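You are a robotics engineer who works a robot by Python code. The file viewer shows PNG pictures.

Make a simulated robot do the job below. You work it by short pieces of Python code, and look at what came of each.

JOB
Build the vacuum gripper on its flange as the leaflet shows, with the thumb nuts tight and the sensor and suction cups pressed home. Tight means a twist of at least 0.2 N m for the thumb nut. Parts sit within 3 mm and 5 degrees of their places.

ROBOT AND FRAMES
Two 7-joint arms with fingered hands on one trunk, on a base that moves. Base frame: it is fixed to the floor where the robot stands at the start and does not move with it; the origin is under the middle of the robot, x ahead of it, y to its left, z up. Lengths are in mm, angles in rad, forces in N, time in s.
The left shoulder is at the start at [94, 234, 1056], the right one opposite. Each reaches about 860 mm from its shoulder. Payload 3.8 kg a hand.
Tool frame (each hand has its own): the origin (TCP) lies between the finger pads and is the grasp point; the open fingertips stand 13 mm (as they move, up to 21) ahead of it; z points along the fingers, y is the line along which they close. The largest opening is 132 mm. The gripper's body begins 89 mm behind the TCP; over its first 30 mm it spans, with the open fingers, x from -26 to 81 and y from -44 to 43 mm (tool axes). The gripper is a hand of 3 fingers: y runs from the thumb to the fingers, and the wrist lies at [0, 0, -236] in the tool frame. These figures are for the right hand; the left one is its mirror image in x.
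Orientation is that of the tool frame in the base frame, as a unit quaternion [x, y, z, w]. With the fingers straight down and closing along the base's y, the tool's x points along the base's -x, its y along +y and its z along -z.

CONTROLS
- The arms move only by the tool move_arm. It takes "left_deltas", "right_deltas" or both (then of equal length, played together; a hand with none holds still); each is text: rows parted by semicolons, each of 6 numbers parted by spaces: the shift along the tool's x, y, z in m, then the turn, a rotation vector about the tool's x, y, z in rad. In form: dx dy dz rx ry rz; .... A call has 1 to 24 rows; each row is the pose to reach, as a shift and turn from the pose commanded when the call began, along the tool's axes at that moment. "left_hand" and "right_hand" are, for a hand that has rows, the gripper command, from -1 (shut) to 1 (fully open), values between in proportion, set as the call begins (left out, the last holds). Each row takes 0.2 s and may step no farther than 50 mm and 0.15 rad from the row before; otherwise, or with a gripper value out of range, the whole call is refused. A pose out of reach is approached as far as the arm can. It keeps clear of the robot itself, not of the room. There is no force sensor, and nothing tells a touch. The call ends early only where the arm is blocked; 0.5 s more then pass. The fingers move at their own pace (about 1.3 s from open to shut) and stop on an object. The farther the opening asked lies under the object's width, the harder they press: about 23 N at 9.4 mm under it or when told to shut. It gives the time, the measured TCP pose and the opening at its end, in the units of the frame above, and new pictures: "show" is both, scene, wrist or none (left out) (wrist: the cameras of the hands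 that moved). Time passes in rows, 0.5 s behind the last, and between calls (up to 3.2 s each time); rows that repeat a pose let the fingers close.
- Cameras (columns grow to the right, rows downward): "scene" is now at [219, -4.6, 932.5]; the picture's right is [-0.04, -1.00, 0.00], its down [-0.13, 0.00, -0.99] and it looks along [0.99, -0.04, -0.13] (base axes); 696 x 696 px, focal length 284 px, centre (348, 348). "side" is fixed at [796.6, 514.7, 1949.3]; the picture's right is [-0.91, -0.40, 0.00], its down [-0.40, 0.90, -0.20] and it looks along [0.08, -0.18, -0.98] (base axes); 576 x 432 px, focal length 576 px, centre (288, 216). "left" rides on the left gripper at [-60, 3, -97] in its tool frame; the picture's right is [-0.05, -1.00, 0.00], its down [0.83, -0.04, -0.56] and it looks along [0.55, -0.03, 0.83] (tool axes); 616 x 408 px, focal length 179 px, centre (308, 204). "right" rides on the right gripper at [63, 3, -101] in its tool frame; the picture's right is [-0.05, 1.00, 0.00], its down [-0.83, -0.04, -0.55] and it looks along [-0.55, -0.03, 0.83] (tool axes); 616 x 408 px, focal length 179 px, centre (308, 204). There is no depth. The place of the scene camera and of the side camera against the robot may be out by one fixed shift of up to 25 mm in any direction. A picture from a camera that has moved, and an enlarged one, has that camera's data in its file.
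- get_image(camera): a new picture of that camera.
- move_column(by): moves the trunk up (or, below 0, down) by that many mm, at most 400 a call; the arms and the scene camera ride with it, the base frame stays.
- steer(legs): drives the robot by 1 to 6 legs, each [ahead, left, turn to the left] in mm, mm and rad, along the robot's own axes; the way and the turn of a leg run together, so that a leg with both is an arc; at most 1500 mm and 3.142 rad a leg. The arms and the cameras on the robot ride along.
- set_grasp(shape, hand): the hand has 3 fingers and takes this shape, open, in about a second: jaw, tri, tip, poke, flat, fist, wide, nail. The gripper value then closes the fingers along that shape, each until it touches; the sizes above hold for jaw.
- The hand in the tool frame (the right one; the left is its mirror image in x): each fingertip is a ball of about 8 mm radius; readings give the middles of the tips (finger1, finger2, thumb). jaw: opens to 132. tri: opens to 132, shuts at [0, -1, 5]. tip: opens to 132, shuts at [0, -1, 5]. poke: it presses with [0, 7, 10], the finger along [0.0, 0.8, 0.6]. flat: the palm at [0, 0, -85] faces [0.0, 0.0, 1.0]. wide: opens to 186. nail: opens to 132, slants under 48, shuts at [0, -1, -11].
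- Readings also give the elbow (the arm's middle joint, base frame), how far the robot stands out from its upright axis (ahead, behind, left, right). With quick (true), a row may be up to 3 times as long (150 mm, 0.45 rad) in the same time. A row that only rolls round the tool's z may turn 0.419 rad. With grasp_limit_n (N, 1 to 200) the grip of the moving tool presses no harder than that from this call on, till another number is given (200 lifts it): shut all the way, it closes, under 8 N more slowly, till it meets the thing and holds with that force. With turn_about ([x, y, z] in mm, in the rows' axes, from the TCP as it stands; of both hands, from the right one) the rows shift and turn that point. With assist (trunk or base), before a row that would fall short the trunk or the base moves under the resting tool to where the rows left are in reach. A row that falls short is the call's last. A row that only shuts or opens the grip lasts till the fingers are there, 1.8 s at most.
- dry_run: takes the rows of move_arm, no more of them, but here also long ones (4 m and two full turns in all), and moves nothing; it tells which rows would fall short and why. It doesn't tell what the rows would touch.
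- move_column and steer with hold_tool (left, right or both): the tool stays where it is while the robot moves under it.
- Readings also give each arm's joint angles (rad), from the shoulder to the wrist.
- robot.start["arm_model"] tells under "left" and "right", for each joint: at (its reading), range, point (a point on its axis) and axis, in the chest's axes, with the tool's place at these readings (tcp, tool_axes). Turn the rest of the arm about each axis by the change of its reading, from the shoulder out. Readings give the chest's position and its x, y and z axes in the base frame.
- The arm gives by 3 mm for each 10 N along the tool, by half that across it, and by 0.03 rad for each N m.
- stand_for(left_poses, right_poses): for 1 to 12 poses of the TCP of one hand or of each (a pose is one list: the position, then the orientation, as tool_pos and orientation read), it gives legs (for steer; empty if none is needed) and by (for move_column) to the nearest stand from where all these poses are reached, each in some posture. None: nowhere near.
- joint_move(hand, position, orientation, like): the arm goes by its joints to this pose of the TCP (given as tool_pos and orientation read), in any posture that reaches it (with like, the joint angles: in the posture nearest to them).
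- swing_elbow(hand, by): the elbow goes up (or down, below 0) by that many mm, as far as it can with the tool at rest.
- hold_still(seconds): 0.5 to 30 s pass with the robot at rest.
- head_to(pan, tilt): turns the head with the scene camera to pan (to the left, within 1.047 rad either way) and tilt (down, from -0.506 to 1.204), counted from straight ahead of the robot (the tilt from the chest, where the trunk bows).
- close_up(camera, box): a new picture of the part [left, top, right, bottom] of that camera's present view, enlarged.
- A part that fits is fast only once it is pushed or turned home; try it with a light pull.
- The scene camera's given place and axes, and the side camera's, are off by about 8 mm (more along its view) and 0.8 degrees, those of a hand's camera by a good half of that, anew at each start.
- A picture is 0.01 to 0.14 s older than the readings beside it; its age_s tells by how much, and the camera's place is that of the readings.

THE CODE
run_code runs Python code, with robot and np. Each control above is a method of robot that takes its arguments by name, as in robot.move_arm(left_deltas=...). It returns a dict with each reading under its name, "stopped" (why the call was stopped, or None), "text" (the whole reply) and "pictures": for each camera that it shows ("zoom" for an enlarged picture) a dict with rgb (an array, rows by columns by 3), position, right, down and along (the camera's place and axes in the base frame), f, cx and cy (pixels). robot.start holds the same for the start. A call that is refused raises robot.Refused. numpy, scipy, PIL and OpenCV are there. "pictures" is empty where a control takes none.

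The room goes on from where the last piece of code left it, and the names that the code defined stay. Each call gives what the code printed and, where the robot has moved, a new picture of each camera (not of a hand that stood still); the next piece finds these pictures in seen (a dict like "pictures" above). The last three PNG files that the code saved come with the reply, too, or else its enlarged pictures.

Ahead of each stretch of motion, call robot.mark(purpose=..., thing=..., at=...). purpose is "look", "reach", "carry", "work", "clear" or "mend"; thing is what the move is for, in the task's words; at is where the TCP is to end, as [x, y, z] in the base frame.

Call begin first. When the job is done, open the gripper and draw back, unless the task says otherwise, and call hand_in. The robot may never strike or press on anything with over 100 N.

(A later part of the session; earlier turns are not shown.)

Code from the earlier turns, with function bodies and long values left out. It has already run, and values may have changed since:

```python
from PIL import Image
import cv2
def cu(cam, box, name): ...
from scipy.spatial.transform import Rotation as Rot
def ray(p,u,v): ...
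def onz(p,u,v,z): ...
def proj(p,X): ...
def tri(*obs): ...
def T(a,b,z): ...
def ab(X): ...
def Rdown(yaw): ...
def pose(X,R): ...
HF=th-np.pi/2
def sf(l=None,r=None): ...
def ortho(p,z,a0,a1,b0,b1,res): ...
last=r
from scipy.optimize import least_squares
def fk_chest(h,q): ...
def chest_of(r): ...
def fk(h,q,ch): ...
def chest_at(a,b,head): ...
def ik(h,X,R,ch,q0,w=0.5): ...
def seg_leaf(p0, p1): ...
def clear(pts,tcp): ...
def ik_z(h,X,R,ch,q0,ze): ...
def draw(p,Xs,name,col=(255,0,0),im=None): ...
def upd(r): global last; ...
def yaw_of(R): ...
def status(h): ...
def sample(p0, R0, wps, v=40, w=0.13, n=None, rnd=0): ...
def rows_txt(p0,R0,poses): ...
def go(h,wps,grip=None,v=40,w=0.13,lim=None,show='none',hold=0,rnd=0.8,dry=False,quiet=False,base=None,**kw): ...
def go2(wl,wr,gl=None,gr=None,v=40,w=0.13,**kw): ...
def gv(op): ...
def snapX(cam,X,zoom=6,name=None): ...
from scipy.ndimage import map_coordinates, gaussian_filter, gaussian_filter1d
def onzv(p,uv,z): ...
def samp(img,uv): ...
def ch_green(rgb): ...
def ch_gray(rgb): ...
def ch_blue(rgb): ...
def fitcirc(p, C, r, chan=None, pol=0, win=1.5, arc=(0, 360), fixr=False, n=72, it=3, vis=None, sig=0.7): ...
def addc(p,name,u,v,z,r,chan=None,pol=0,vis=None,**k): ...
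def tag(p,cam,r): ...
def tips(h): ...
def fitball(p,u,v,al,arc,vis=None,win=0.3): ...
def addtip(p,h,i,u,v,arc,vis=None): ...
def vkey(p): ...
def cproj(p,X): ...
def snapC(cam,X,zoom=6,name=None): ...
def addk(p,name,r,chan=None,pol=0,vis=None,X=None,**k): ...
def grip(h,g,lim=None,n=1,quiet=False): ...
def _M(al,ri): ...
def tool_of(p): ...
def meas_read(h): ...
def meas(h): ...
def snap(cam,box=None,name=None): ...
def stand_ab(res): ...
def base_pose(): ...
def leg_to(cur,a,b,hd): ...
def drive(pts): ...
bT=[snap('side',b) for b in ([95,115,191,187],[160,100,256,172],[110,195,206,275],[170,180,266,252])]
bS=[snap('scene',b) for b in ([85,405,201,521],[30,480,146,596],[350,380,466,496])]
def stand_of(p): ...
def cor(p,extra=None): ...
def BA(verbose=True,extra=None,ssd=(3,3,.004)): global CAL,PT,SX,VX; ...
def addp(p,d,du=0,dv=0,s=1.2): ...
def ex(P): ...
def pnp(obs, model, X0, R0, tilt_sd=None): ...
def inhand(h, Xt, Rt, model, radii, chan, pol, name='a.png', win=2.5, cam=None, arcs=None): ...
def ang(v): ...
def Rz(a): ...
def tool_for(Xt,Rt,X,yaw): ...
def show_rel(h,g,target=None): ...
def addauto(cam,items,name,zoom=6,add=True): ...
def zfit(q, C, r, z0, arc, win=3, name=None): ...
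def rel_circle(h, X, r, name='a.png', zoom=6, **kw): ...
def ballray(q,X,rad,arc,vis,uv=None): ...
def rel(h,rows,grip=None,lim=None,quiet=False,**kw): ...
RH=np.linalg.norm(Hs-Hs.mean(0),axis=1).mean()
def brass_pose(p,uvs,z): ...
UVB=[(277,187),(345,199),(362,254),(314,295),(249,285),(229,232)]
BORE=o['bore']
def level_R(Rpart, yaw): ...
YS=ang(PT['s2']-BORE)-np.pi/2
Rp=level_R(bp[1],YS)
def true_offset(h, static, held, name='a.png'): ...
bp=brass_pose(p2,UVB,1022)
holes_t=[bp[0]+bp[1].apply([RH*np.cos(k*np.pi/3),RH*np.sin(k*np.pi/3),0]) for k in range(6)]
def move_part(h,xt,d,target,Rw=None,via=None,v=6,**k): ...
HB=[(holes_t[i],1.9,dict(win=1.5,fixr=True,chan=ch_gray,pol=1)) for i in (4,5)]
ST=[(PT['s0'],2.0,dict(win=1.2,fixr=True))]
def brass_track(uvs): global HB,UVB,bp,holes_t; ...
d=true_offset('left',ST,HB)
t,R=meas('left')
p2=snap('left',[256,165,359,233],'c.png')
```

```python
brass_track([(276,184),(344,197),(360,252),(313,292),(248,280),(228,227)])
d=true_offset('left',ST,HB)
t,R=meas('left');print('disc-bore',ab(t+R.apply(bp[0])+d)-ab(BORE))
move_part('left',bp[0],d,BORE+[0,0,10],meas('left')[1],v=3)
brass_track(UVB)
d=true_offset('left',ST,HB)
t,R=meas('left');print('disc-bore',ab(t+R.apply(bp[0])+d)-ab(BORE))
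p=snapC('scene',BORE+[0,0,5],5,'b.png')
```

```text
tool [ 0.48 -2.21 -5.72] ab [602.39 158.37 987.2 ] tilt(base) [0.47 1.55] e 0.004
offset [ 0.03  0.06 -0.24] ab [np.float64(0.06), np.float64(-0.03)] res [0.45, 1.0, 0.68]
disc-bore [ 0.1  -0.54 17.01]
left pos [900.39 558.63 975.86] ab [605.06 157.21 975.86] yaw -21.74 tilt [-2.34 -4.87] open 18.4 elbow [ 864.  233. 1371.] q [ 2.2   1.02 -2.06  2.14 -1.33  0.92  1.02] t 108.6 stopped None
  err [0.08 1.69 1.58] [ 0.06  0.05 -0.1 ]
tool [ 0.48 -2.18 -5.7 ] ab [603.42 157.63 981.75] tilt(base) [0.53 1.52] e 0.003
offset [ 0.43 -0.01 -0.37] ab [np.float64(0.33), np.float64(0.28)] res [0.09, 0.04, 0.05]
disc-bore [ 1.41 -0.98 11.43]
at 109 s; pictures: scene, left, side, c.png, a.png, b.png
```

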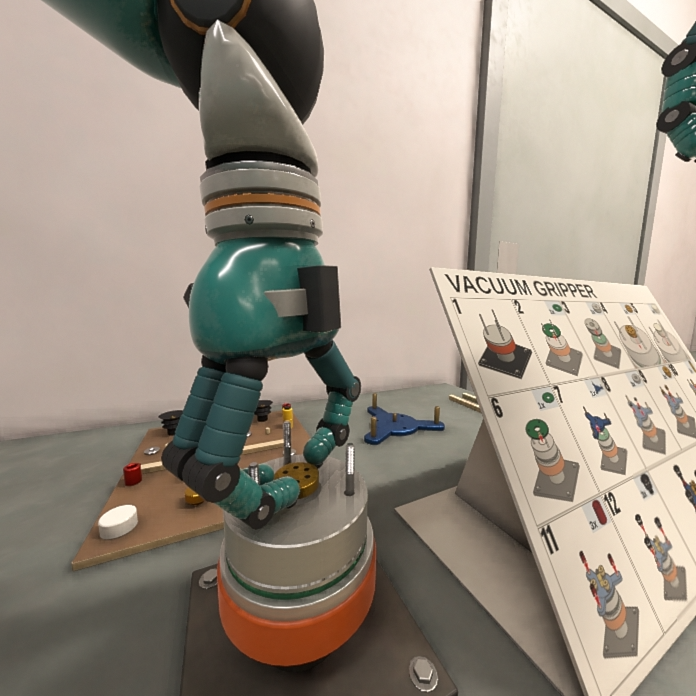

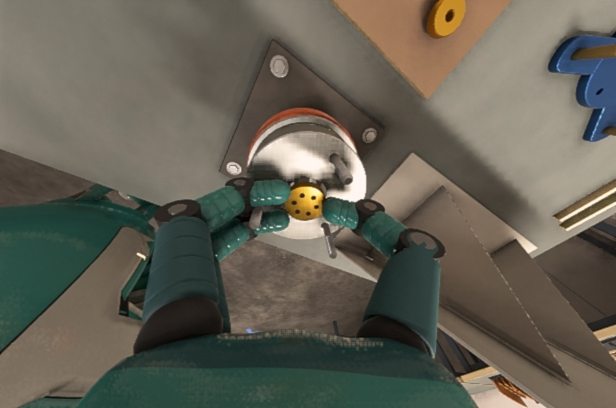

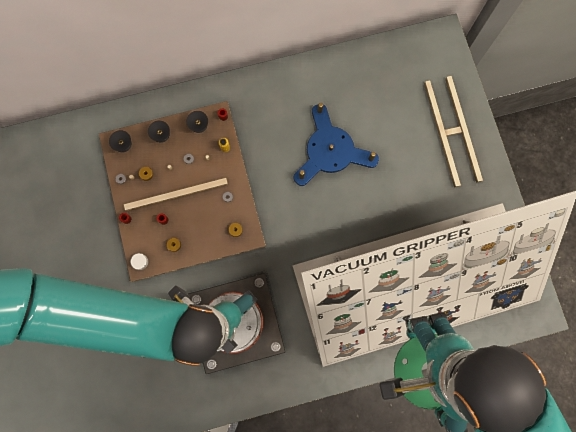

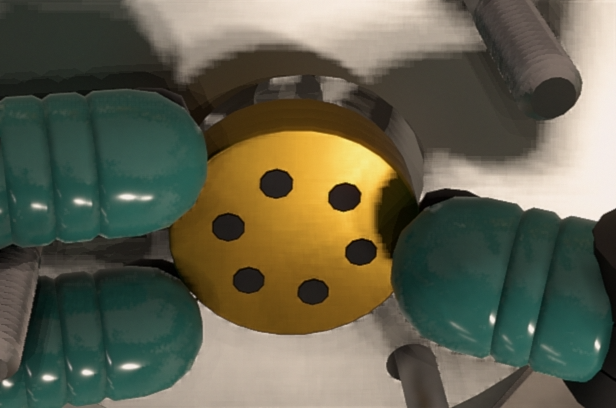

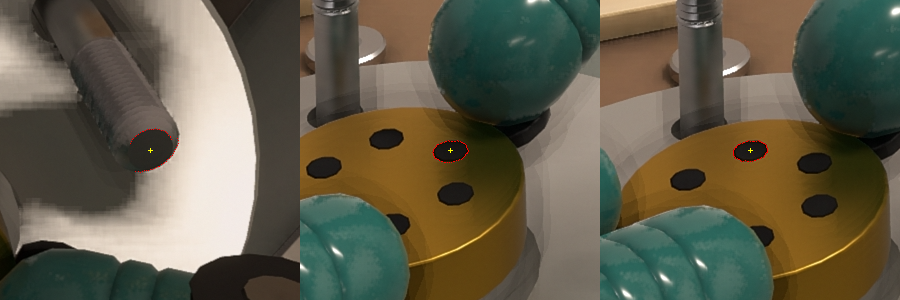

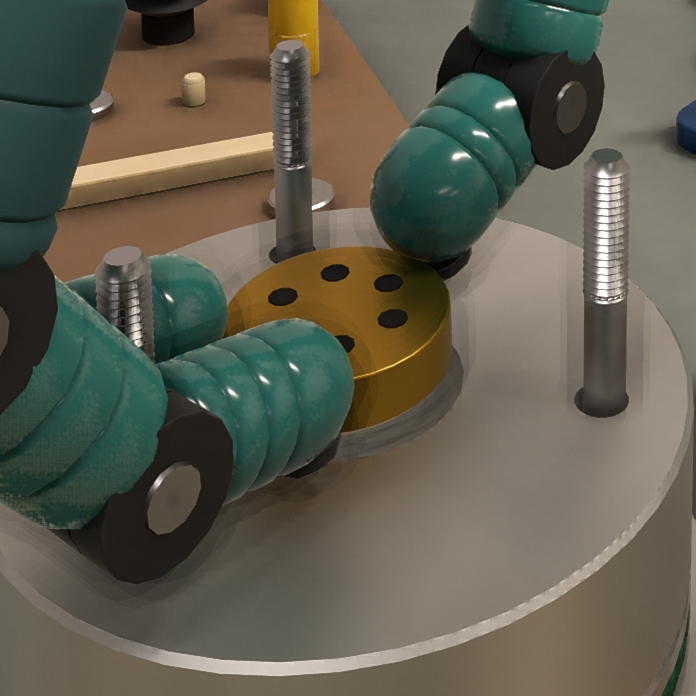

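```python
Rp=level_R(bp[1],YS)
move_part('left',bp[0],d,BORE+[0,0,9.3],Rp,v=1.5)
brass_track(UVB)
d=true_offset('left',ST,HB)
t,R=meas('left');print('disc-bore',ab(t+R.apply(bp[0])+d)-ab(BORE))
p=snapC('scene',BORE+[0,0,5],5,'b.png')
```

```text
left pos [899.7  557.17 972.62] ab [603.61 157.92 972.62] yaw -21.62 tilt [-1.83 -3.59] open 18.4 elbow [ 862.  232. 1368.] q [ 2.19  1.01 -2.05  2.11 -1.3   0.94  0.99] t 109.4 stopped None
  err [-0.25  0.03 -1.15] [-0.23  0.03  0.03]
tool [ 0.48 -2.17 -5.71] ab [601.86 158.42 978.48] tilt(base) [0.04 0.25] e 0.002
offset [ 0.49 -0.27  0.71] ab [np.float64(0.21), np.float64(0.52)] res [0.04, 0.02, 0.02]
disc-bore [-0.27  0.05  9.24]
at 109 s; pictures: scene, side, c.png, a.png, b.png
```

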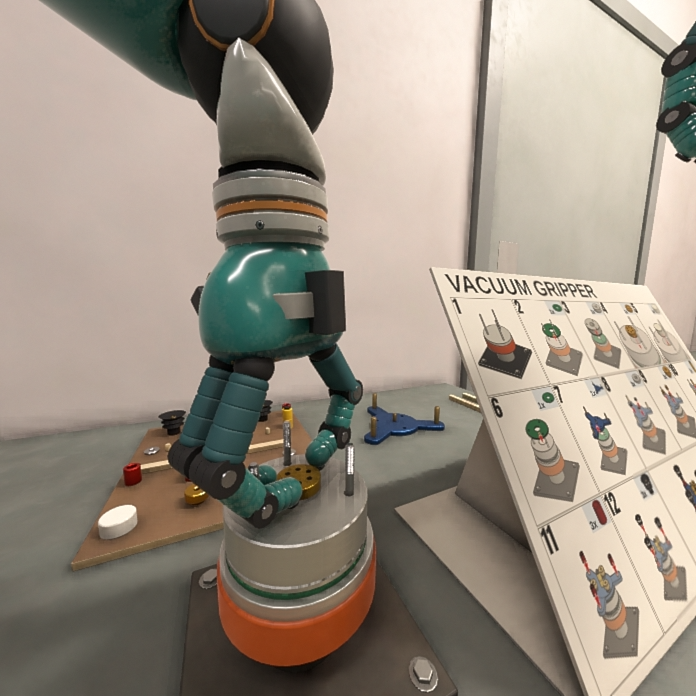

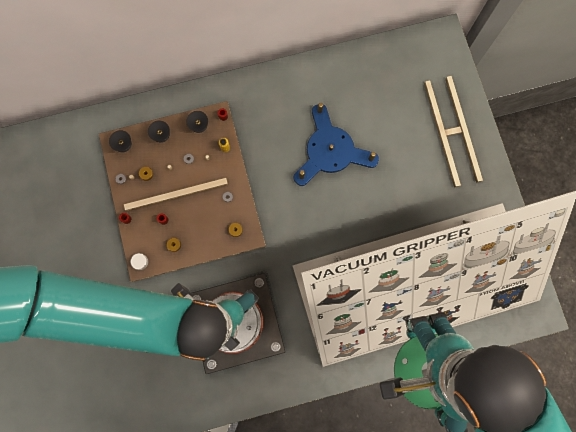

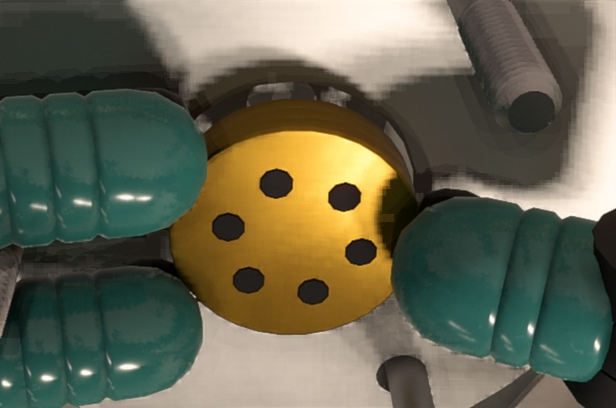

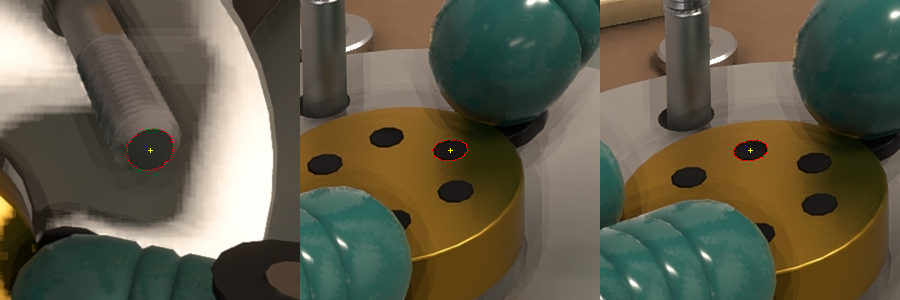

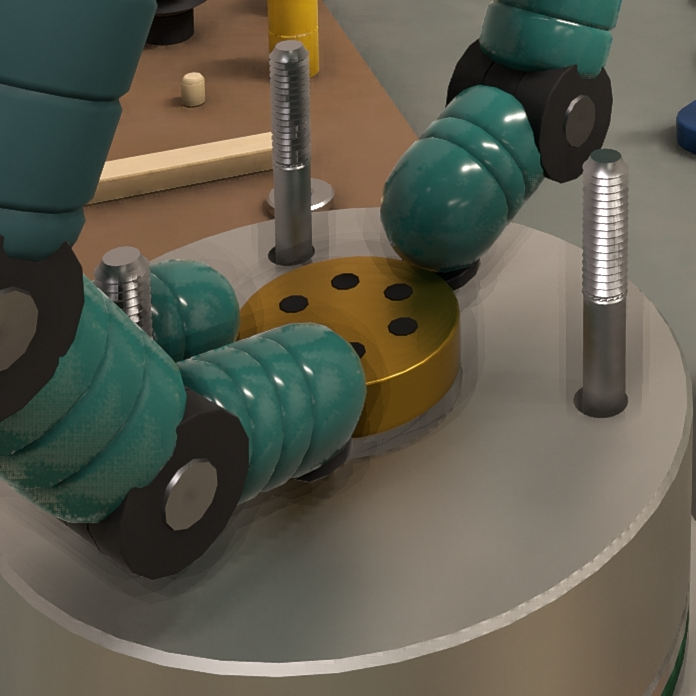

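```python
grip('left',gv(32))
p2=snap('left',[256,150,359,218],'c.png')
p=snapC('scene',BORE+[0,0,5],5,'b.png')
```

```text
left pos [899.82 557.14 972.5 ] ab [603.7  158.02 972.5 ] yaw -21.64 tilt [-1.82 -3.61] open 31.3 elbow [ 862.  232. 1368.] q [ 2.19  1.01 -2.05  2.11 -1.3   0.93  0.99] t 110.8 stopped None
  tips [[-11.7, 24.0, -9.3], [12.1, 24.6, -10.3], [0.2, -25.2, -12.1]]
at 111 s; pictures: scene, left, side, c.png, b.png
```

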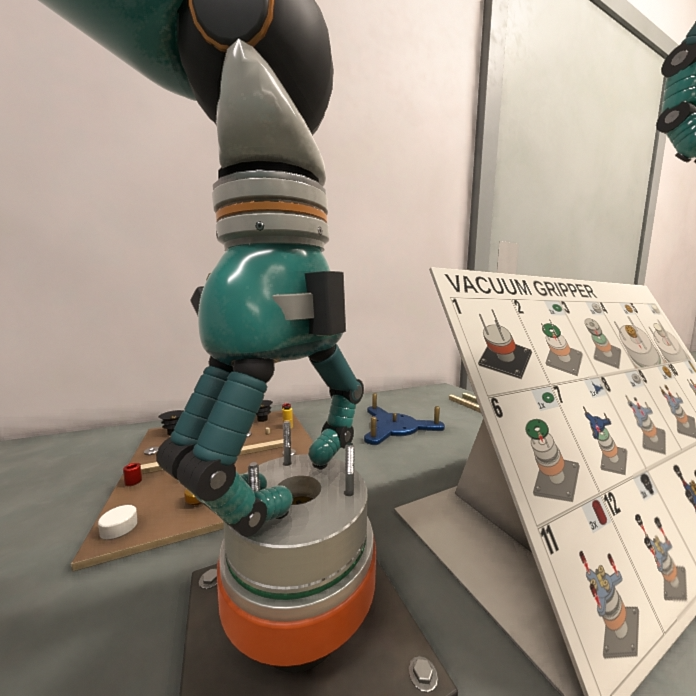

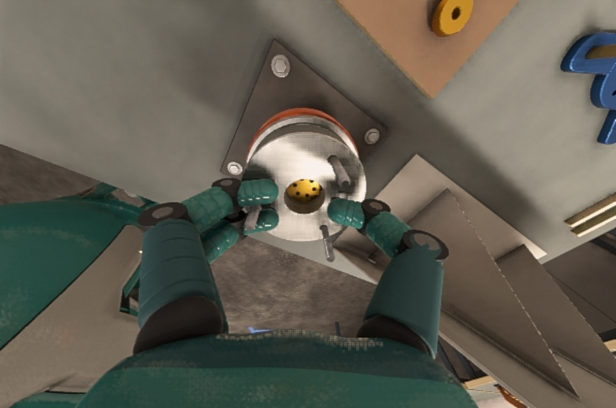

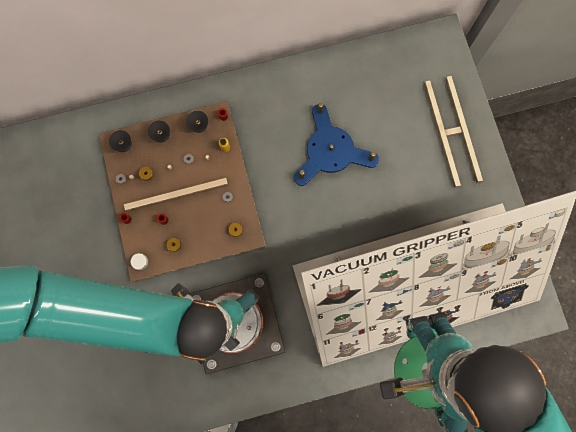

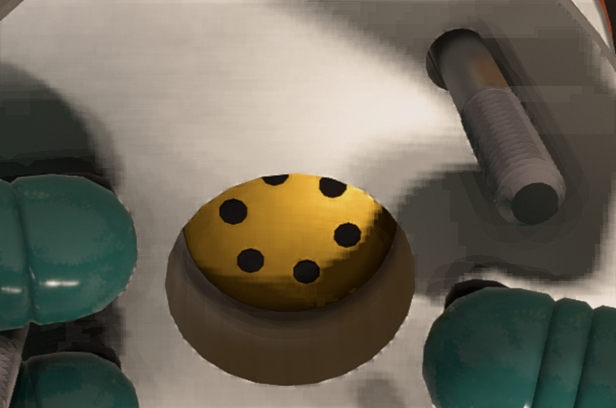

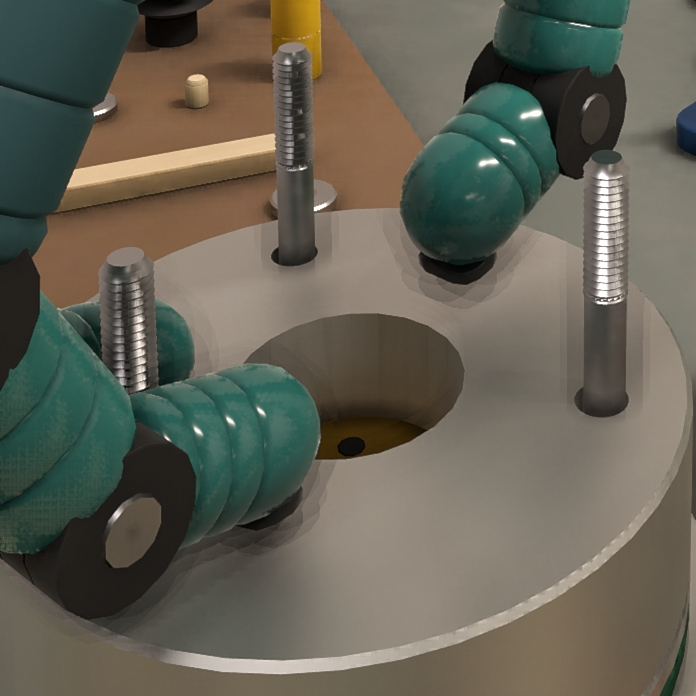

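```python
q=cor(p2);obs=[];mod=[]
for k,(u,v) in zip([4,3,2,1],[(233,211),(250,260),(306,272),(347,235)]):
    C,rr,e=fitcirc(q,onz(q,u,v,954),1.9,ch_gray,1,win=0.8);obs.append((q,*proj(q,C)));mod.append([RH*np.cos(-k*np.pi/3),RH*np.sin(-k*np.pi/3),0])
best=min([pnp(obs,np.array(mod)*[1,s,1],BORE-[0,0,16],Rz(a)) for a in range(6) for s in (1,-1)],key=lambda x:x[2]+ (1-x[1].apply([0,0,1])[2])*.1)
print('brass in bore',ab(best[0])-ab(BORE),np.degrees(best[1].apply([0,0,1])[:2]),best[2])
XF=PT['filter'].copy();Rf=Rdown(HF+np.radians(45))
robot.mark(purpose="reach",thing="white filter",at=[XF[0],XF[1],870.5])
t,R=meas('left')
go('left',[(t+[0,0,42],R)],v=12,quiet=True)
go('left',[(T(690,260,1000),Rf),(np.r_[XF[:2],930],Rf),(np.r_[XF[:2],892],Rf)],grip=gv(42))
Xr=rel_circle('left',XF,14.6,arc=(130,320),win=2.5)
```

```text
brass in bore [ -0.69   0.27 -16.43] [0.05 0.17] 0.003982399351464494
left pos [1109.05  523.6   893.72] ab [746.55 314.51 893.72] yaw -6.20 tilt [-0.02  0.1 ] open 39.3 elbow [ 990.  259. 1300.] q [ 1.95  1.41 -2.19  1.95 -1.38  0.94  0.68] t 114.0 stopped None
  err [ 0.05 -1.37  1.72] [0.1  0.02 0.3 ]
rel: tool [ 0.61 -0.36  8.99] ab [745.87 314.32 884.74] e 0.03
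at 114 s; pictures: scene, left, side, a.png
```

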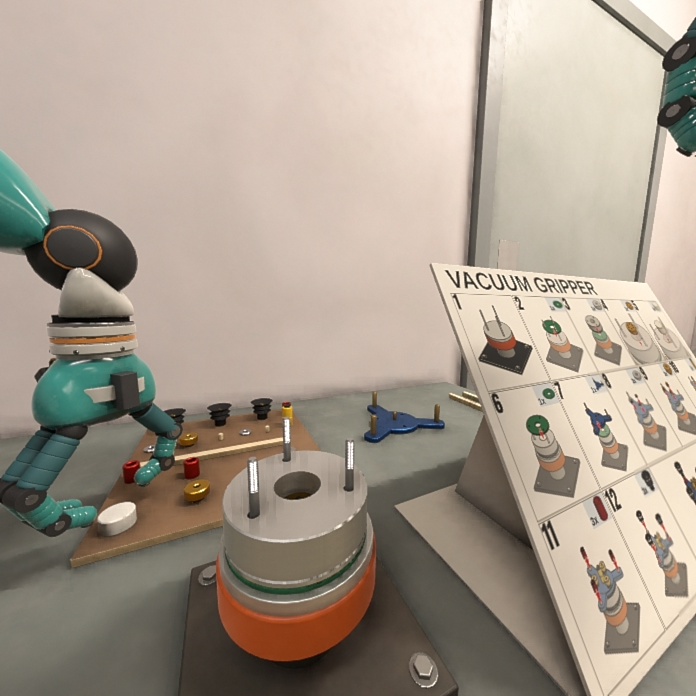

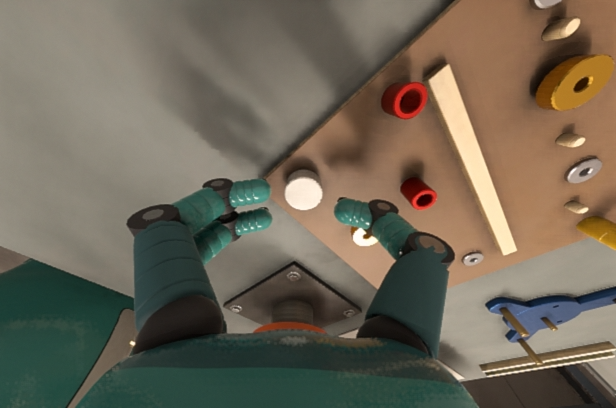

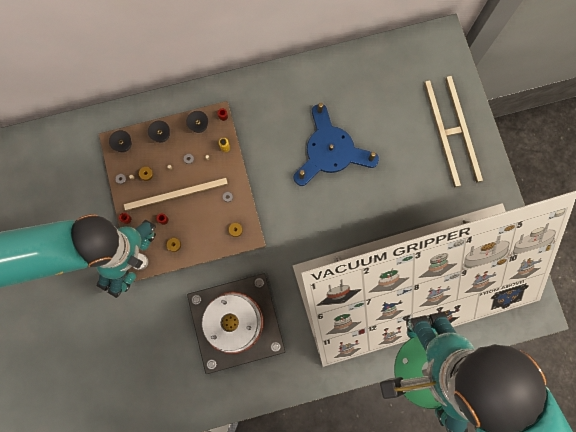

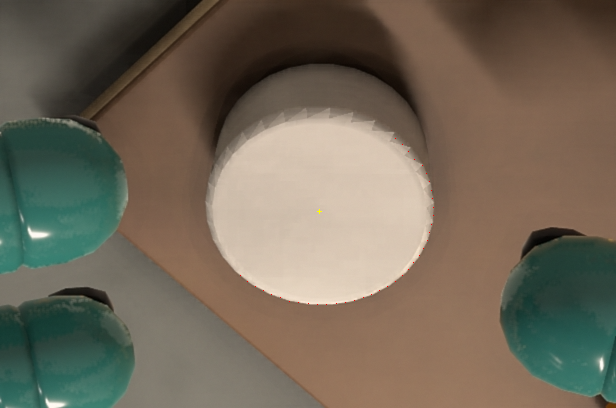

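```python
rel('left',[[0.3,-0.2,10],[0.6,-0.4,19],[0.6,-0.4,23]],quiet=True)
Xr=rel_circle('left',XF,14.6,arc=(130,300),win=2.0)
grip('left',-1,5)
Xr=rel_circle('left',Xr,14.6,arc=(150,215),win=2.0,name='b.png')
robot.mark(purpose="carry",thing="white filter",at=[BORE[0],BORE[1],972])
rel('left',[[0,0,-6],[0,0,-14],[0,0,-22]])
p2=snap('left',[256,165,359,233],'c.png')
```

```text
rel: tool [ -1.81  -1.37 -14.57] ab [747.99 312.6  884.46] e 0.02
left pos [1107.24  527.75  870.1 ] ab [747.72 310.14 870.1 ] yaw -6.09 tilt [0.1  0.08] open 19.3 elbow [ 975.  262. 1293.] q [ 1.89  1.37 -2.19  1.94 -1.42  0.89  0.71] t 116.5 stopped None
  tips [[-12.1, 16.9, -9.8], [11.7, 15.9, -9.9], [-0.1, -22.3, -11.9]]
rel: tool [ -1.97  -1.5  -14.53] ab [748.03 312.59 884.63] e 0.02
left pos [1107.74  524.87  891.51] ab [746.32 312.71 891.51] yaw -6.14 tilt [-0.01 -0.05] open 19.3 elbow [ 986.  258. 1300.] q [ 1.93  1.4  -2.17  1.95 -1.39  0.94  0.69] t 117.6 stopped None
  tips [[-12.1, 16.9, -9.8], [11.7, 15.9, -9.9], [-0.1, -22.3, -11.9]]
at 118 s; pictures: scene, left, side, a.png, b.png, c.png
```

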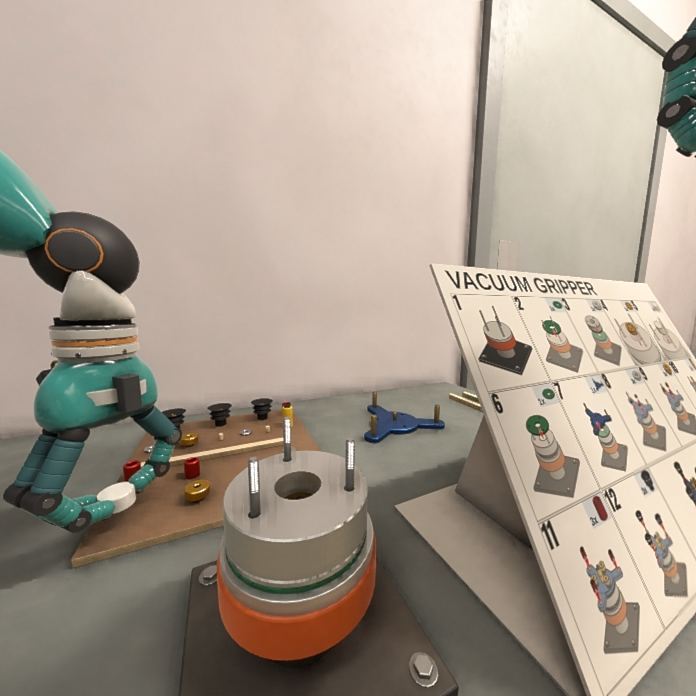

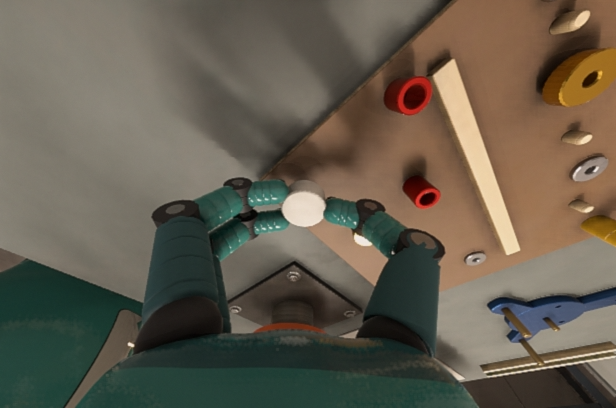

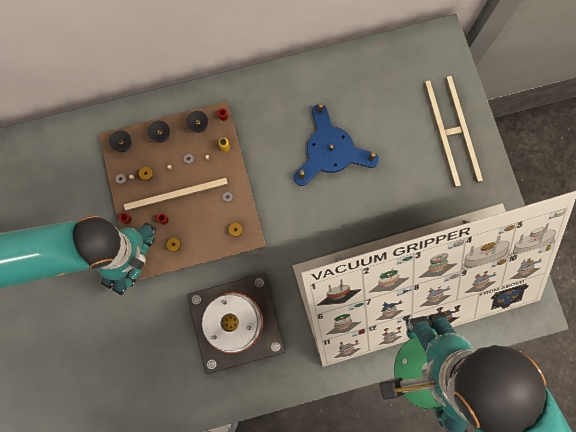

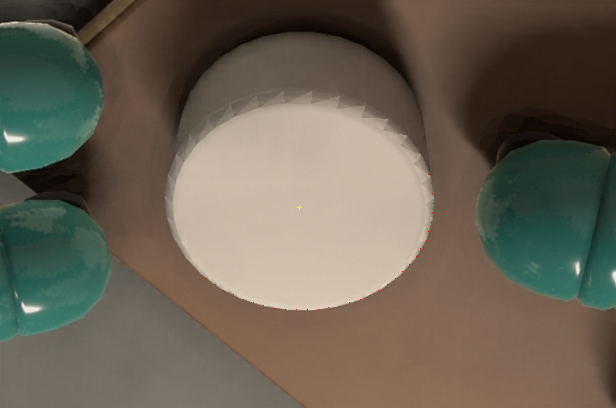

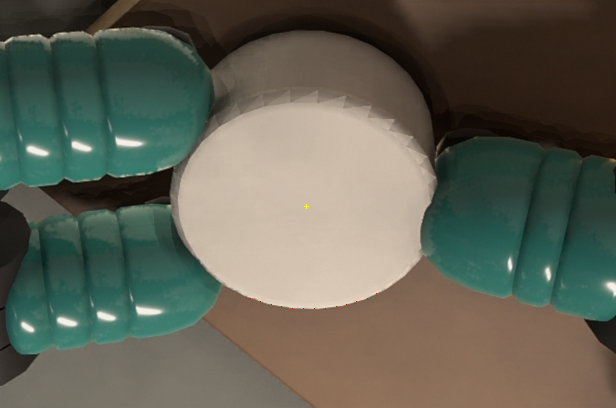

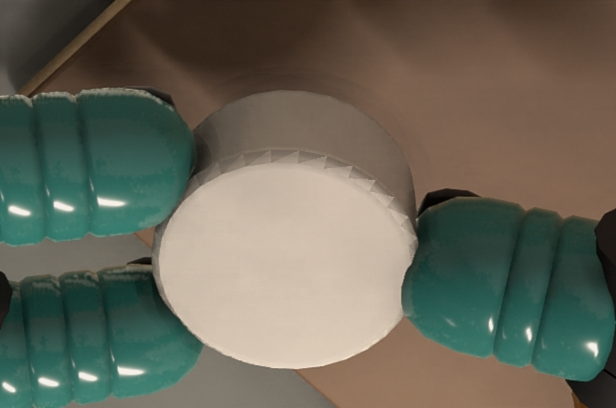

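```python
from scipy.spatial import ConvexHull
def teal(rgb):
    f=rgb.astype(float);r,g,b=f[...,0],f[...,1],f[...,2]
    return (g>r*1.25+3)&(b>r*1.15+2)&(b<g*1.3)&(b>g*0.72)
def sil_points(q,X,R,prof,step=5):
    an=np.linspace(0,2*np.pi,120,endpoint=False)
    M=np.vstack([np.c_[r*np.cos(an),r*np.sin(an),z+0*an] for r,z in prof]);uv=proj(q,X+R.apply(M));h=ConvexHull(uv).vertices
    P3=[];N=[];L=np.linalg.norm(uv[np.roll(h,-1)]-uv[h],axis=1);S=np.r_[0,np.cumsum(L)]
    for s in np.arange(0,S[-1],step):
        i=min(np.searchsorted(S,s,'right')-1,len(h)-1);t=(s-S[i])/L[i];a,b=h[i],h[(i+1)%len(h)]
        P3.append(M[a]*(1-t)+M[b]*t);e=(uv[b]-uv[a])/L[i];N.append([e[1],-e[0]])
    return np.array(P3),np.array(N)
def circ_points(q,X,R,r,z,arc=None,step=5):
    an=np.linspace(0,2*np.pi,max(16,int(6.3*r*q['f']/np.linalg.norm(X-q['position'])/step)),endpoint=False)
    M=np.c_[r*np.cos(an),r*np.sin(an),z+0*an];uv=proj(q,X+R.apply(M));e=np.roll(uv,-1,0)-np.roll(uv,1,0);e/=np.linalg.norm(e,axis=1)[:,None];N=np.c_[e[:,1],-e[:,0]]
    if arc is not None:
        w=R.apply(M)[:,:2];v=(q['position']-X)[:2];c=(w@v)/np.linalg.norm(w,axis=1)/np.linalg.norm(v);k=c>0.1 if arc=='near' else c<-0.1;M,N=M[k],N[k]
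    return M,N
def fit_solid(views,X,R,prof,circs=(),wins=(2.0,1.2,0.7,0.4),tilt_sd=0.3,static=(),d0=None,free_d=False,name=None,maskf=teal,zsd=None):
    # views: corrected pictures; with free_d the hand pictures get a common shift d; static: (view, point, pixel)
    X=np.array(X,float);d=np.zeros(3) if d0 is None else d0.copy();pre=[];X00=X.copy()
    for q in views:
        pre.append(([gaussian_filter(q['rgb'][...,i].astype(float),0.8) for i in range(3)],cv2.dilate(maskf(cv2.blur(q['rgb'],(3,3))).astype(np.uint8),np.ones((9,9),np.uint8))))
    hv=[q['cam'] in('left','right') for q in views]
    for w in wins:
        data=[]
        for q,(ims,mk),hh in zip(views,pre,hv):
            Xv=X-d*hh;ppm=q['f']/((Xv-q['position'])@q['along']);Ms=[];Ns=[]
            if prof: m,n=sil_points(q,Xv,R,prof);Ms.append(m);Ns.append(n)
            for c in circs: m,n=circ_points(q,Xv,R,*c);Ms.append(m);Ns.append(n)
            M=np.vstack(Ms);N=np.vstack(Ns);uv=proj(q,Xv+R.apply(M));s=np.linspace(-1,1,41)*max(w*ppm,2.5)
            U=uv[:,None]+N[:,None]*s[None,:,None];g=np.sqrt(sum(np.gradient(samp(im,U),axis=1)**2 for im in ims))/(s[1]-s[0])
            j=(g*np.exp(-.5*(s/s[-1]*1.0)**2)).argmax(1);E=U[np.arange(len(j)),j];gm=g[np.arange(len(j)),j];H,W=mk.shape
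            ok=(j>0)&(j<40)&(gm>1.5)&(E[:,0]>3)&(E[:,0]<W-3)&(E[:,1]>3)&(E[:,1]<H-3)
            ok&=(mk[np.clip(E[:,1].astype(int),0,H-1),np.clip(E[:,0].astype(int),0,W-1)]==0)&(mk[np.clip(uv[:,1].astype(int),0,H-1),np.clip(uv[:,0].astype(int),0,W-1)]==0)
            data.append((M[ok],N[ok],E[ok],ppm))
        def f(x):
            R2=Rot.from_rotvec([x[3],x[4],0])*R;dd=d+x[5:8]*free_d;out=[]
            for q,(M,N,E,ppm),hh in zip(views,data,hv):
                if len(M): out.append(((proj(q,X+x[:3]-dd*hh+R2.apply(M))-E)*N).sum(1)/ppm)
            for q,Xs,uv in static:
                o,dr=ray(q,*uv);v=Xs-dd-o;out.append(np.tile(v-dr*(v@dr),8))
            out.append(R2.apply([0,0,1])[:2]/tilt_sd*0.3);out.append(dd*0.05*free_d+x[5:8]*(1-free_d))
            if zsd: out.append([(X[2]+x[2]-X00[2])/zsd*0.3])
            return np.concatenate(out)
        so=least_squares(f,np.zeros(8),loss='cauchy',f_scale=max(w/5,0.08));x=so.x
        X=X+x[:3];R=Rot.from_rotvec([x[3],x[4],0])*R;d=d+x[5:8]*free_d
    if name:
        vis=[]
        for q,(M,N,E,ppm),hh in zip(views,data,hv):
            v=q['rgb'].copy();Xv=X-d*hh;pts=[sil_points(q,Xv,R,prof)[0]] if prof else [];pts+=[circ_points(q,Xv,R,*c)[0] for c in circs]
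            for u_,v_ in proj(q,Xv+R.apply(np.vstack(pts))): cv2.circle(v,(int(u_),int(v_)),0,(0,255,255),-1)
            for u_,v_ in E: cv2.circle(v,(int(u_),int(v_)),0,(255,0,0),-1)
            u0,v0=proj(q,Xv+R.apply([0,0,np.mean([z for r,z in prof]) if prof else 0]));H,W=v.shape[:2];u0=int(np.clip(u0,200,W-200));v0=int(np.clip(v0,200,H-200));vis.append(v[v0-200:v0+200,u0-200:u0+200])
        Image.fromarray(np.hstack(vis)).save(name)
    r=np.abs(so.fun);print('solid ab',ab(X),'tilt',np.degrees(R.apply([0,0,1])[:2]),'d',d,'n',[len(x[0]) for x in data],'med %.3f in %.2f'%(np.median(r),(r<0.15).mean()))
    return X,R,d
I3=Rot.identity()
PF=[(13.75,0),(14.45,-0.3),(14.75,-1),(14.75,-14),(14.45,-14.7),(13.75,-15)]
fit_solid([cor(bS[1]),cor(bT[2])],PT['filter'],I3,PF,name='a.png')
t,R=meas('left');X0=t+R.apply([-1.9,-0.5,-14]);vw=[cor(snapC('left',X0,6)),cor(snapC('scene',X0,6))]
X,Rw,d=fit_solid(vw,X0,I3,PF,free_d=True,name='b.png');fp=(R.inv().apply(X-d-t),R.inv()*Rw);print(fp[0])
```

```text
solid ab [747.3  313.81 884.24] tilt [ 0.26 -0.08] d [0. 0. 0.] n [182, 58] med 0.043 in 0.95
solid ab [747.48 317.6  904.3 ] tilt [-1.42  0.75] d [ 2.85 -1.66 -1.81] n [117, 85] med 0.020 in 0.94
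[ -1.25  -1.33 -14.6 ]
at 118 s; pictures: a.png, b.png
```

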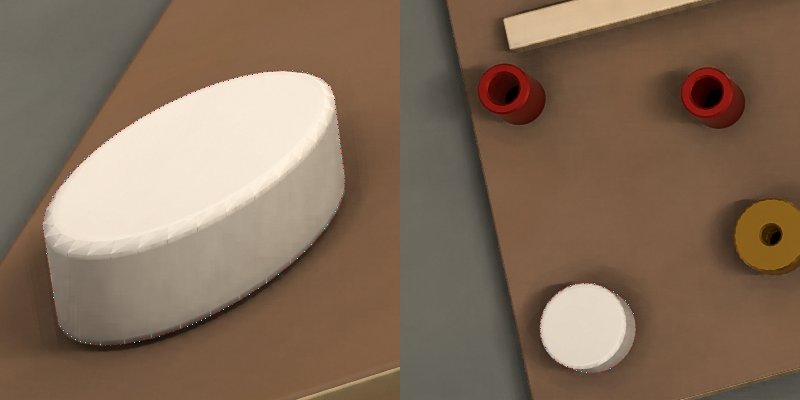

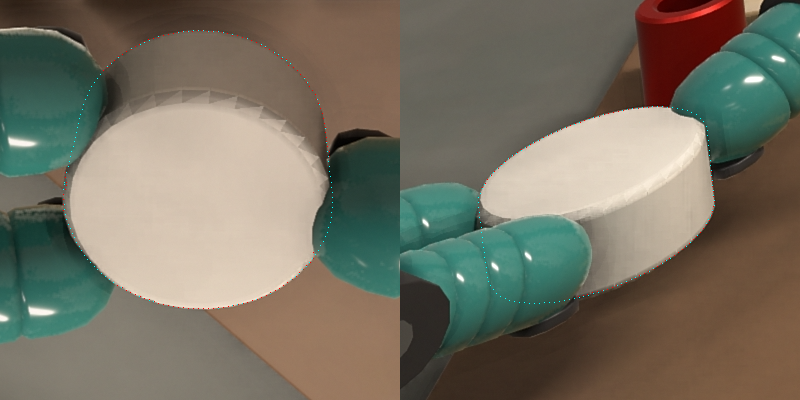

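```python
fp=(np.array([-1.3,-1.3,-14.4]),fp[1])
Rp=level_R(fp[1],YS-np.radians(2.8));tp=BORE+[0,0,54]-Rp.apply(fp[0])
t,R=meas('left')
go('left',[(t+[0,0,60],R),(T(670,230,1030),Rp),(tp+[0,0,14],Rp),(tp,Rp)],v=32)
def static_obs(h,items):
    out=[]
    for X,r,kw in items:
        q=cor(snapC(h,X,6));C,rr,e=fitcirc(q,X,r,**kw)
        if C is not None and e<0.1: out.append((q,X,proj(q,C)))
        else: print('static fail',e)
    return out
def track(h,xp,prof,circs=(),stat=(),name='a.png',zoom=6,cams=('scene',),**k):
    t,R=meas(h);X0=t+R.apply(xp[0]);Xm=X0+(R*xp[1]).apply([0,0,np.mean([z for r,z in prof])]);vw=[cor(snapC(h,Xm,zoom))]+[cor(snapC(c,Xm,6)) for c in cams]
    X,Rw,d=fit_solid(vw,X0,R*xp[1],prof,circs,free_d=True,static=static_obs(h,stat),name=name,**k)
    xp=(R.inv().apply(X-d-t),R.inv()*Rw);print('  in tool',xp[0]);return X,Rw,d,xp
ST=[(PT['s0'],2.0,dict(win=1.8,fixr=True))]
X,Rw,d,fp=track('left',fp,PF,stat=ST);print(ab(X)-ab(BORE))
```

```text
left pos [ 899.28  557.79 1010.7 ] ab [ 603.67  157.17 1010.7 ] yaw -24.40 tilt [-1.15  1.11] open 19.3 elbow [ 871.  237. 1361.] q [ 2.15  1.05 -1.9   2.04 -1.15  1.12  0.83] t 120.2 stopped None
  err [0.9  0.17 1.1 ] [-0.    0.    0.07]
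static fail 0.19475959862778303
solid ab [ 604.15  158.96 1024.61] tilt [1.3  1.35] d [ 0.41  0.88 -0.69] n [114, 96] med 0.022 in 0.95
  in tool [ -1.42  -1.22 -14.66]
[ 1.81  0.07 54.66]
at 120 s; pictures: scene, left, side, a.png
```

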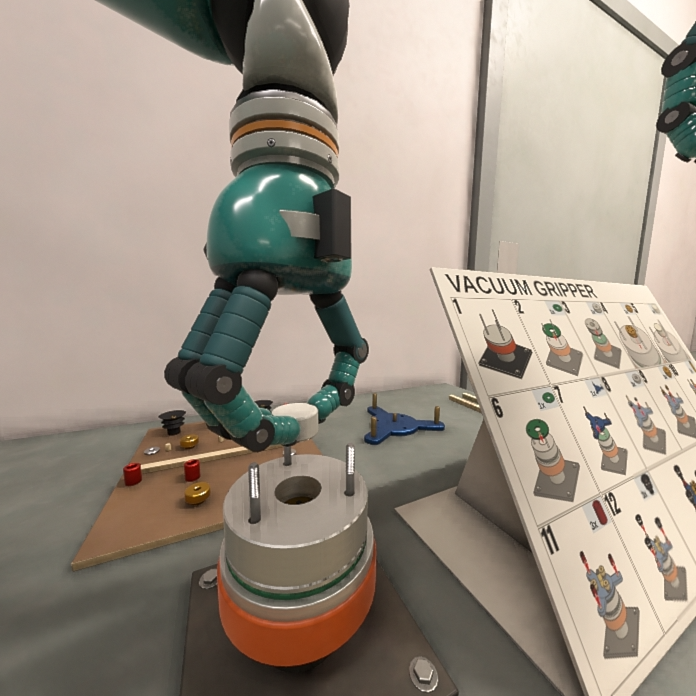

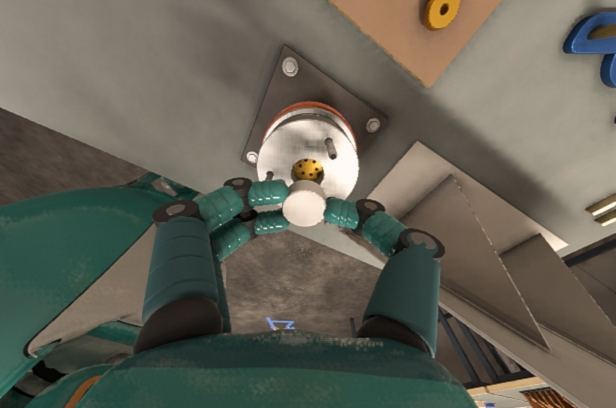

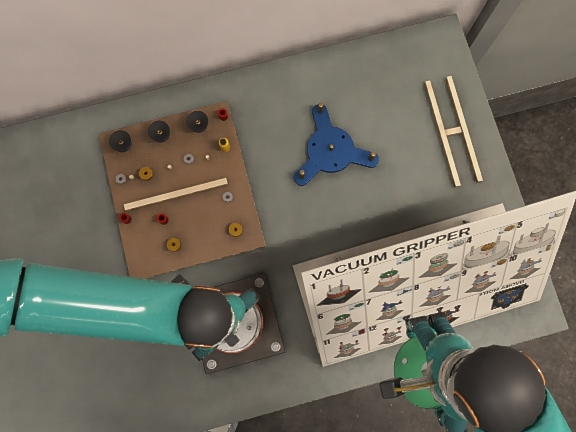

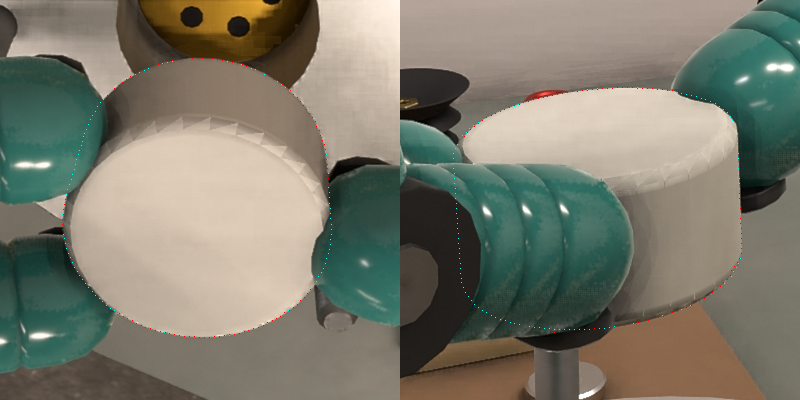

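```python
def bestcirc(q,X,r,span=1.2,**kw):
    best=None;kw=dict(kw);kw['win']=kw.get('win',0.6)
    for dx in (-span,0,span):
        for dy in (-span,0,span):
            C,rr,e=fitcirc(q,X+[dx,dy,0],r,**kw)
            if C is None: continue
            an=np.linspace(0,6.283,60);D=np.c_[np.cos(an),np.sin(an),0*an]
            sc=np.linalg.norm([samp(q['rgb'][...,i].astype(float),proj(q,C+D*(rr+.25)))-samp(q['rgb'][...,i].astype(float),proj(q,C+D*(rr-.25))) for i in range(3)],axis=0)
            s=e-0.002*np.percentile(sc,30)
            if best is None or s<best[0]: best=(s,C,rr,e)
    return best[1:] if best else (None,None,None)
def static_obs(h,items):
    out=[]
    for X,r,kw in items:
        q=cor(snapC(h,X,6));C,rr,e=bestcirc(q,X,r,**kw)
        if C is not None and e<0.1: out.append((q,X,proj(q,C)));print('  static',(X-C)[:2],round(e,2))
        else: print('static fail',e)
    return out
ST=[(PT['s0'],2.0,dict(fixr=True))]
X,Rw,d,fp=track('left',fp,PF,stat=ST+[(BORE,15.4,dict(win=1.0,fixr=True,arc=(-120,70)))]);print(ab(X)-ab(BORE))
```

```text
static [0.88 0.4 ] 0.05
  static [0.73 0.38] 0.02
solid ab [ 603.96  159.3  1024.47] tilt [1.03 1.28] d [ 0.51  0.5  -0.82] n [114, 98] med 0.027 in 0.95
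  in tool [ -1.38  -1.24 -14.66]
[ 1.61  0.41 54.53]
at 120 s; pictures: a.png
```

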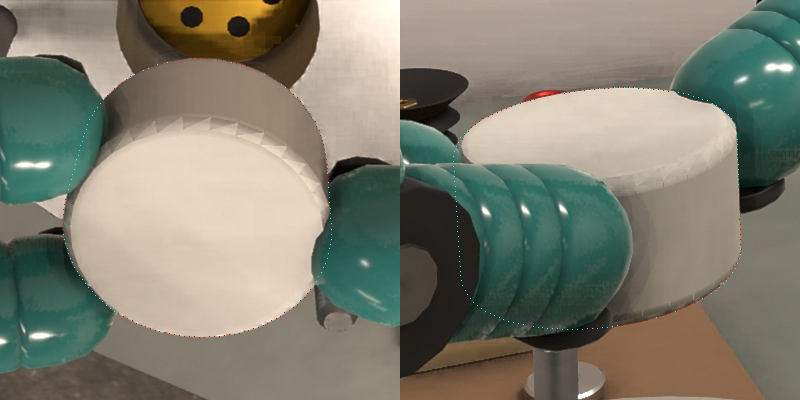

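```python
Rp=level_R(fp[1],YS-np.radians(2.8))
t,R=meas('left');tp=BORE+[0,0,19.5]-Rp.apply(fp[0])-d
go('left',[(tp+[0,0,31],Rp),(tp+[0,0,15],Rp),(tp,Rp)],v=5,rnd=0)
print(last['left_fingertips'])
X,Rw,d,fp=track('left',fp,PF,stat=ST);print(ab(X)-ab(BORE))
```

```text
left pos [898.28 559.06 973.48] ab [603.68 155.55 973.48] yaw -24.80 tilt [-0.05  2.17] open 19.3 elbow [ 854.  239. 1345.] q [ 2.1   0.99 -1.95  2.02 -1.2   1.07  0.85] t 122.4 stopped None
  err [ 0.25  1.63 -2.22] [-0.22 -0.05 -0.32]
[[-12.1, 16.9, -9.8], [11.9, 16.0, -11.0], [-0.1, -22.3, -11.9]]
  static [ 0.07 -0.14] 0.03
solid ab [602.64 157.77 987.27] tilt [0.76 0.  ] d [-0.28 -0.11 -0.68] n [117, 101] med 0.034 in 0.87
  in tool [ -1.48  -1.22 -14.54]
[ 0.29 -1.12 17.32]
at 122 s; pictures: scene, left, side, a.png
```

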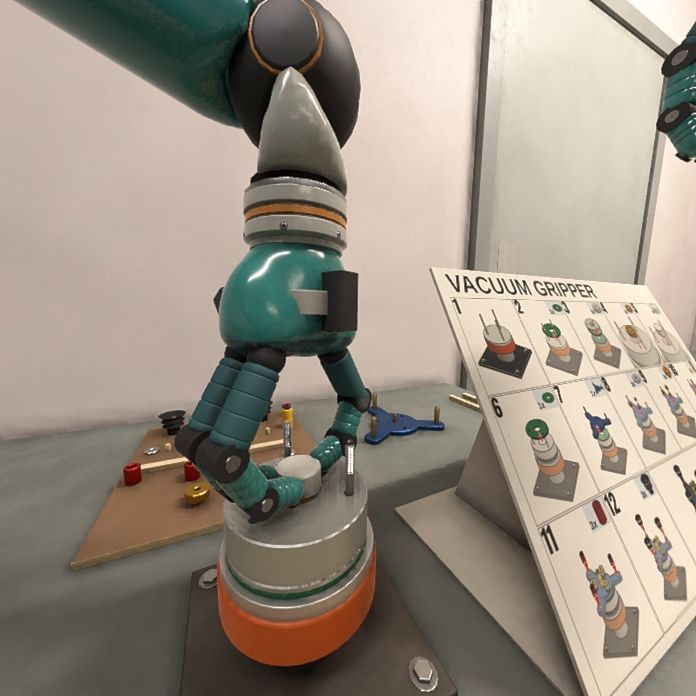

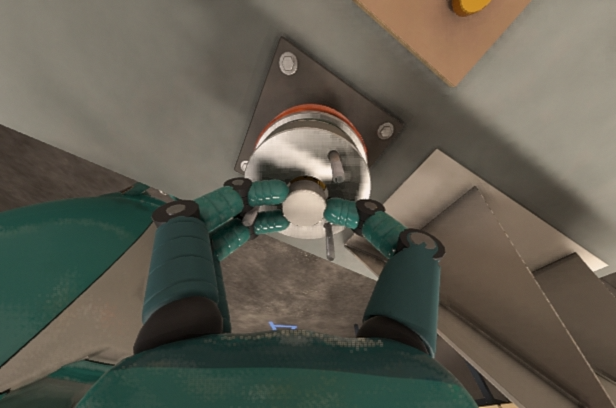

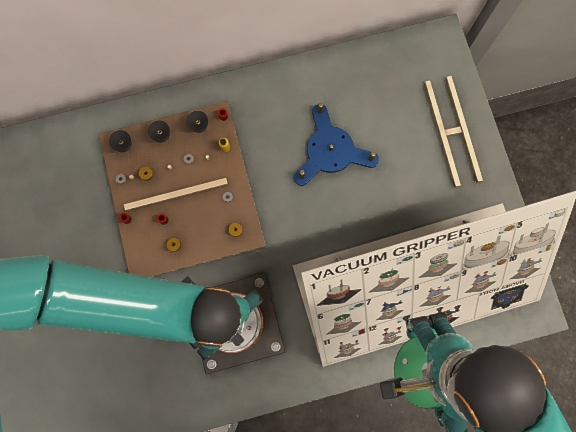

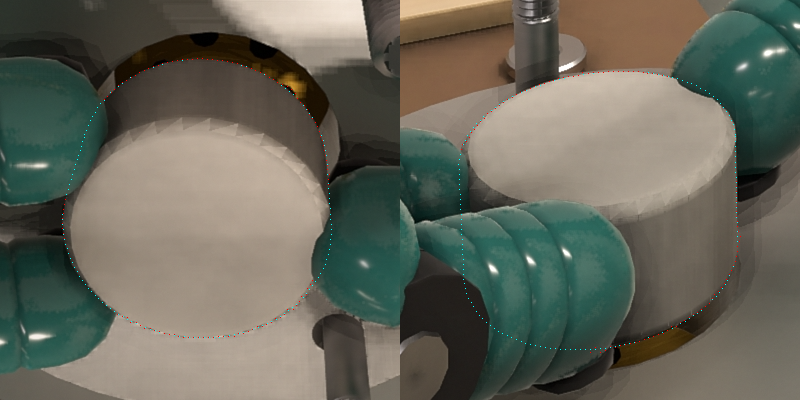

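```python
t,R=meas('left');dv=(BORE-X)*[1,1,0]+[0.1,0,0]
go('left',[(t+dv+[0,0,-1],R),(t+dv+[0,0,-2.8],R)],v=1.6,rnd=0)
X,Rw,d,fp=track('left',fp,PF,stat=ST);print(ab(X)-ab(BORE))
```

```text
left pos [898.19 558.69 971.08] ab [603.38 155.79 971.08] yaw -24.82 tilt [-0.05  2.17] open 19.3 elbow [ 853.  239. 1345.] q [ 2.09  0.99 -1.95  2.02 -1.21  1.06  0.85] t 123.5 stopped None
  err [-0.65  0.68  0.4 ] [ 0.   -0.   -0.02]
  static [1.31 0.  ] 0.04
solid ab [602.88 158.67 984.18] tilt [-1.34  1.52] d [-1.51  1.67 -5.16] n [114, 101] med 0.047 in 0.80
  in tool [ -4.12  -1.99 -18.41]
[ 0.54 -0.22 14.23]
at 124 s; pictures: scene, side, a.png
```

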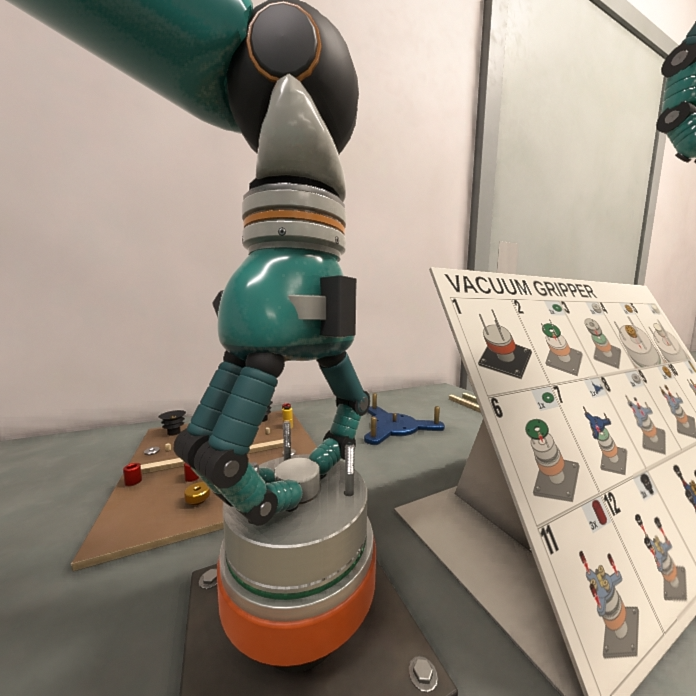

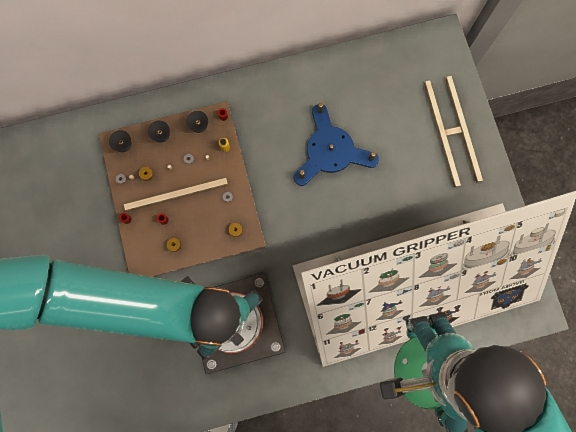

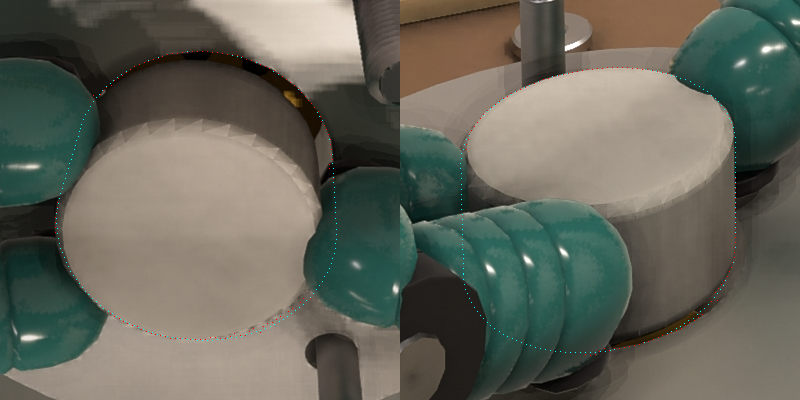

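```python
grip('left',gv(32))
p2=snap('left',[256,150,359,218],'c.png')
p=snapC('scene',BORE+[0,0,5],5,'b.png')
```

```text
left pos [898.19 558.8  971.09] ab [603.44 155.7  971.09] yaw -24.83 tilt [-0.05  2.17] open 31.6 elbow [ 849.  240. 1344.] q [ 2.09  0.99 -1.95  2.02 -1.21  1.06  0.85] t 124.8 stopped None
  tips [[-12.6, 23.3, -10.4], [12.1, 23.5, -10.7], [-0.7, -25.8, -11.7]]
at 125 s; pictures: scene, left, side, c.png, b.png
```

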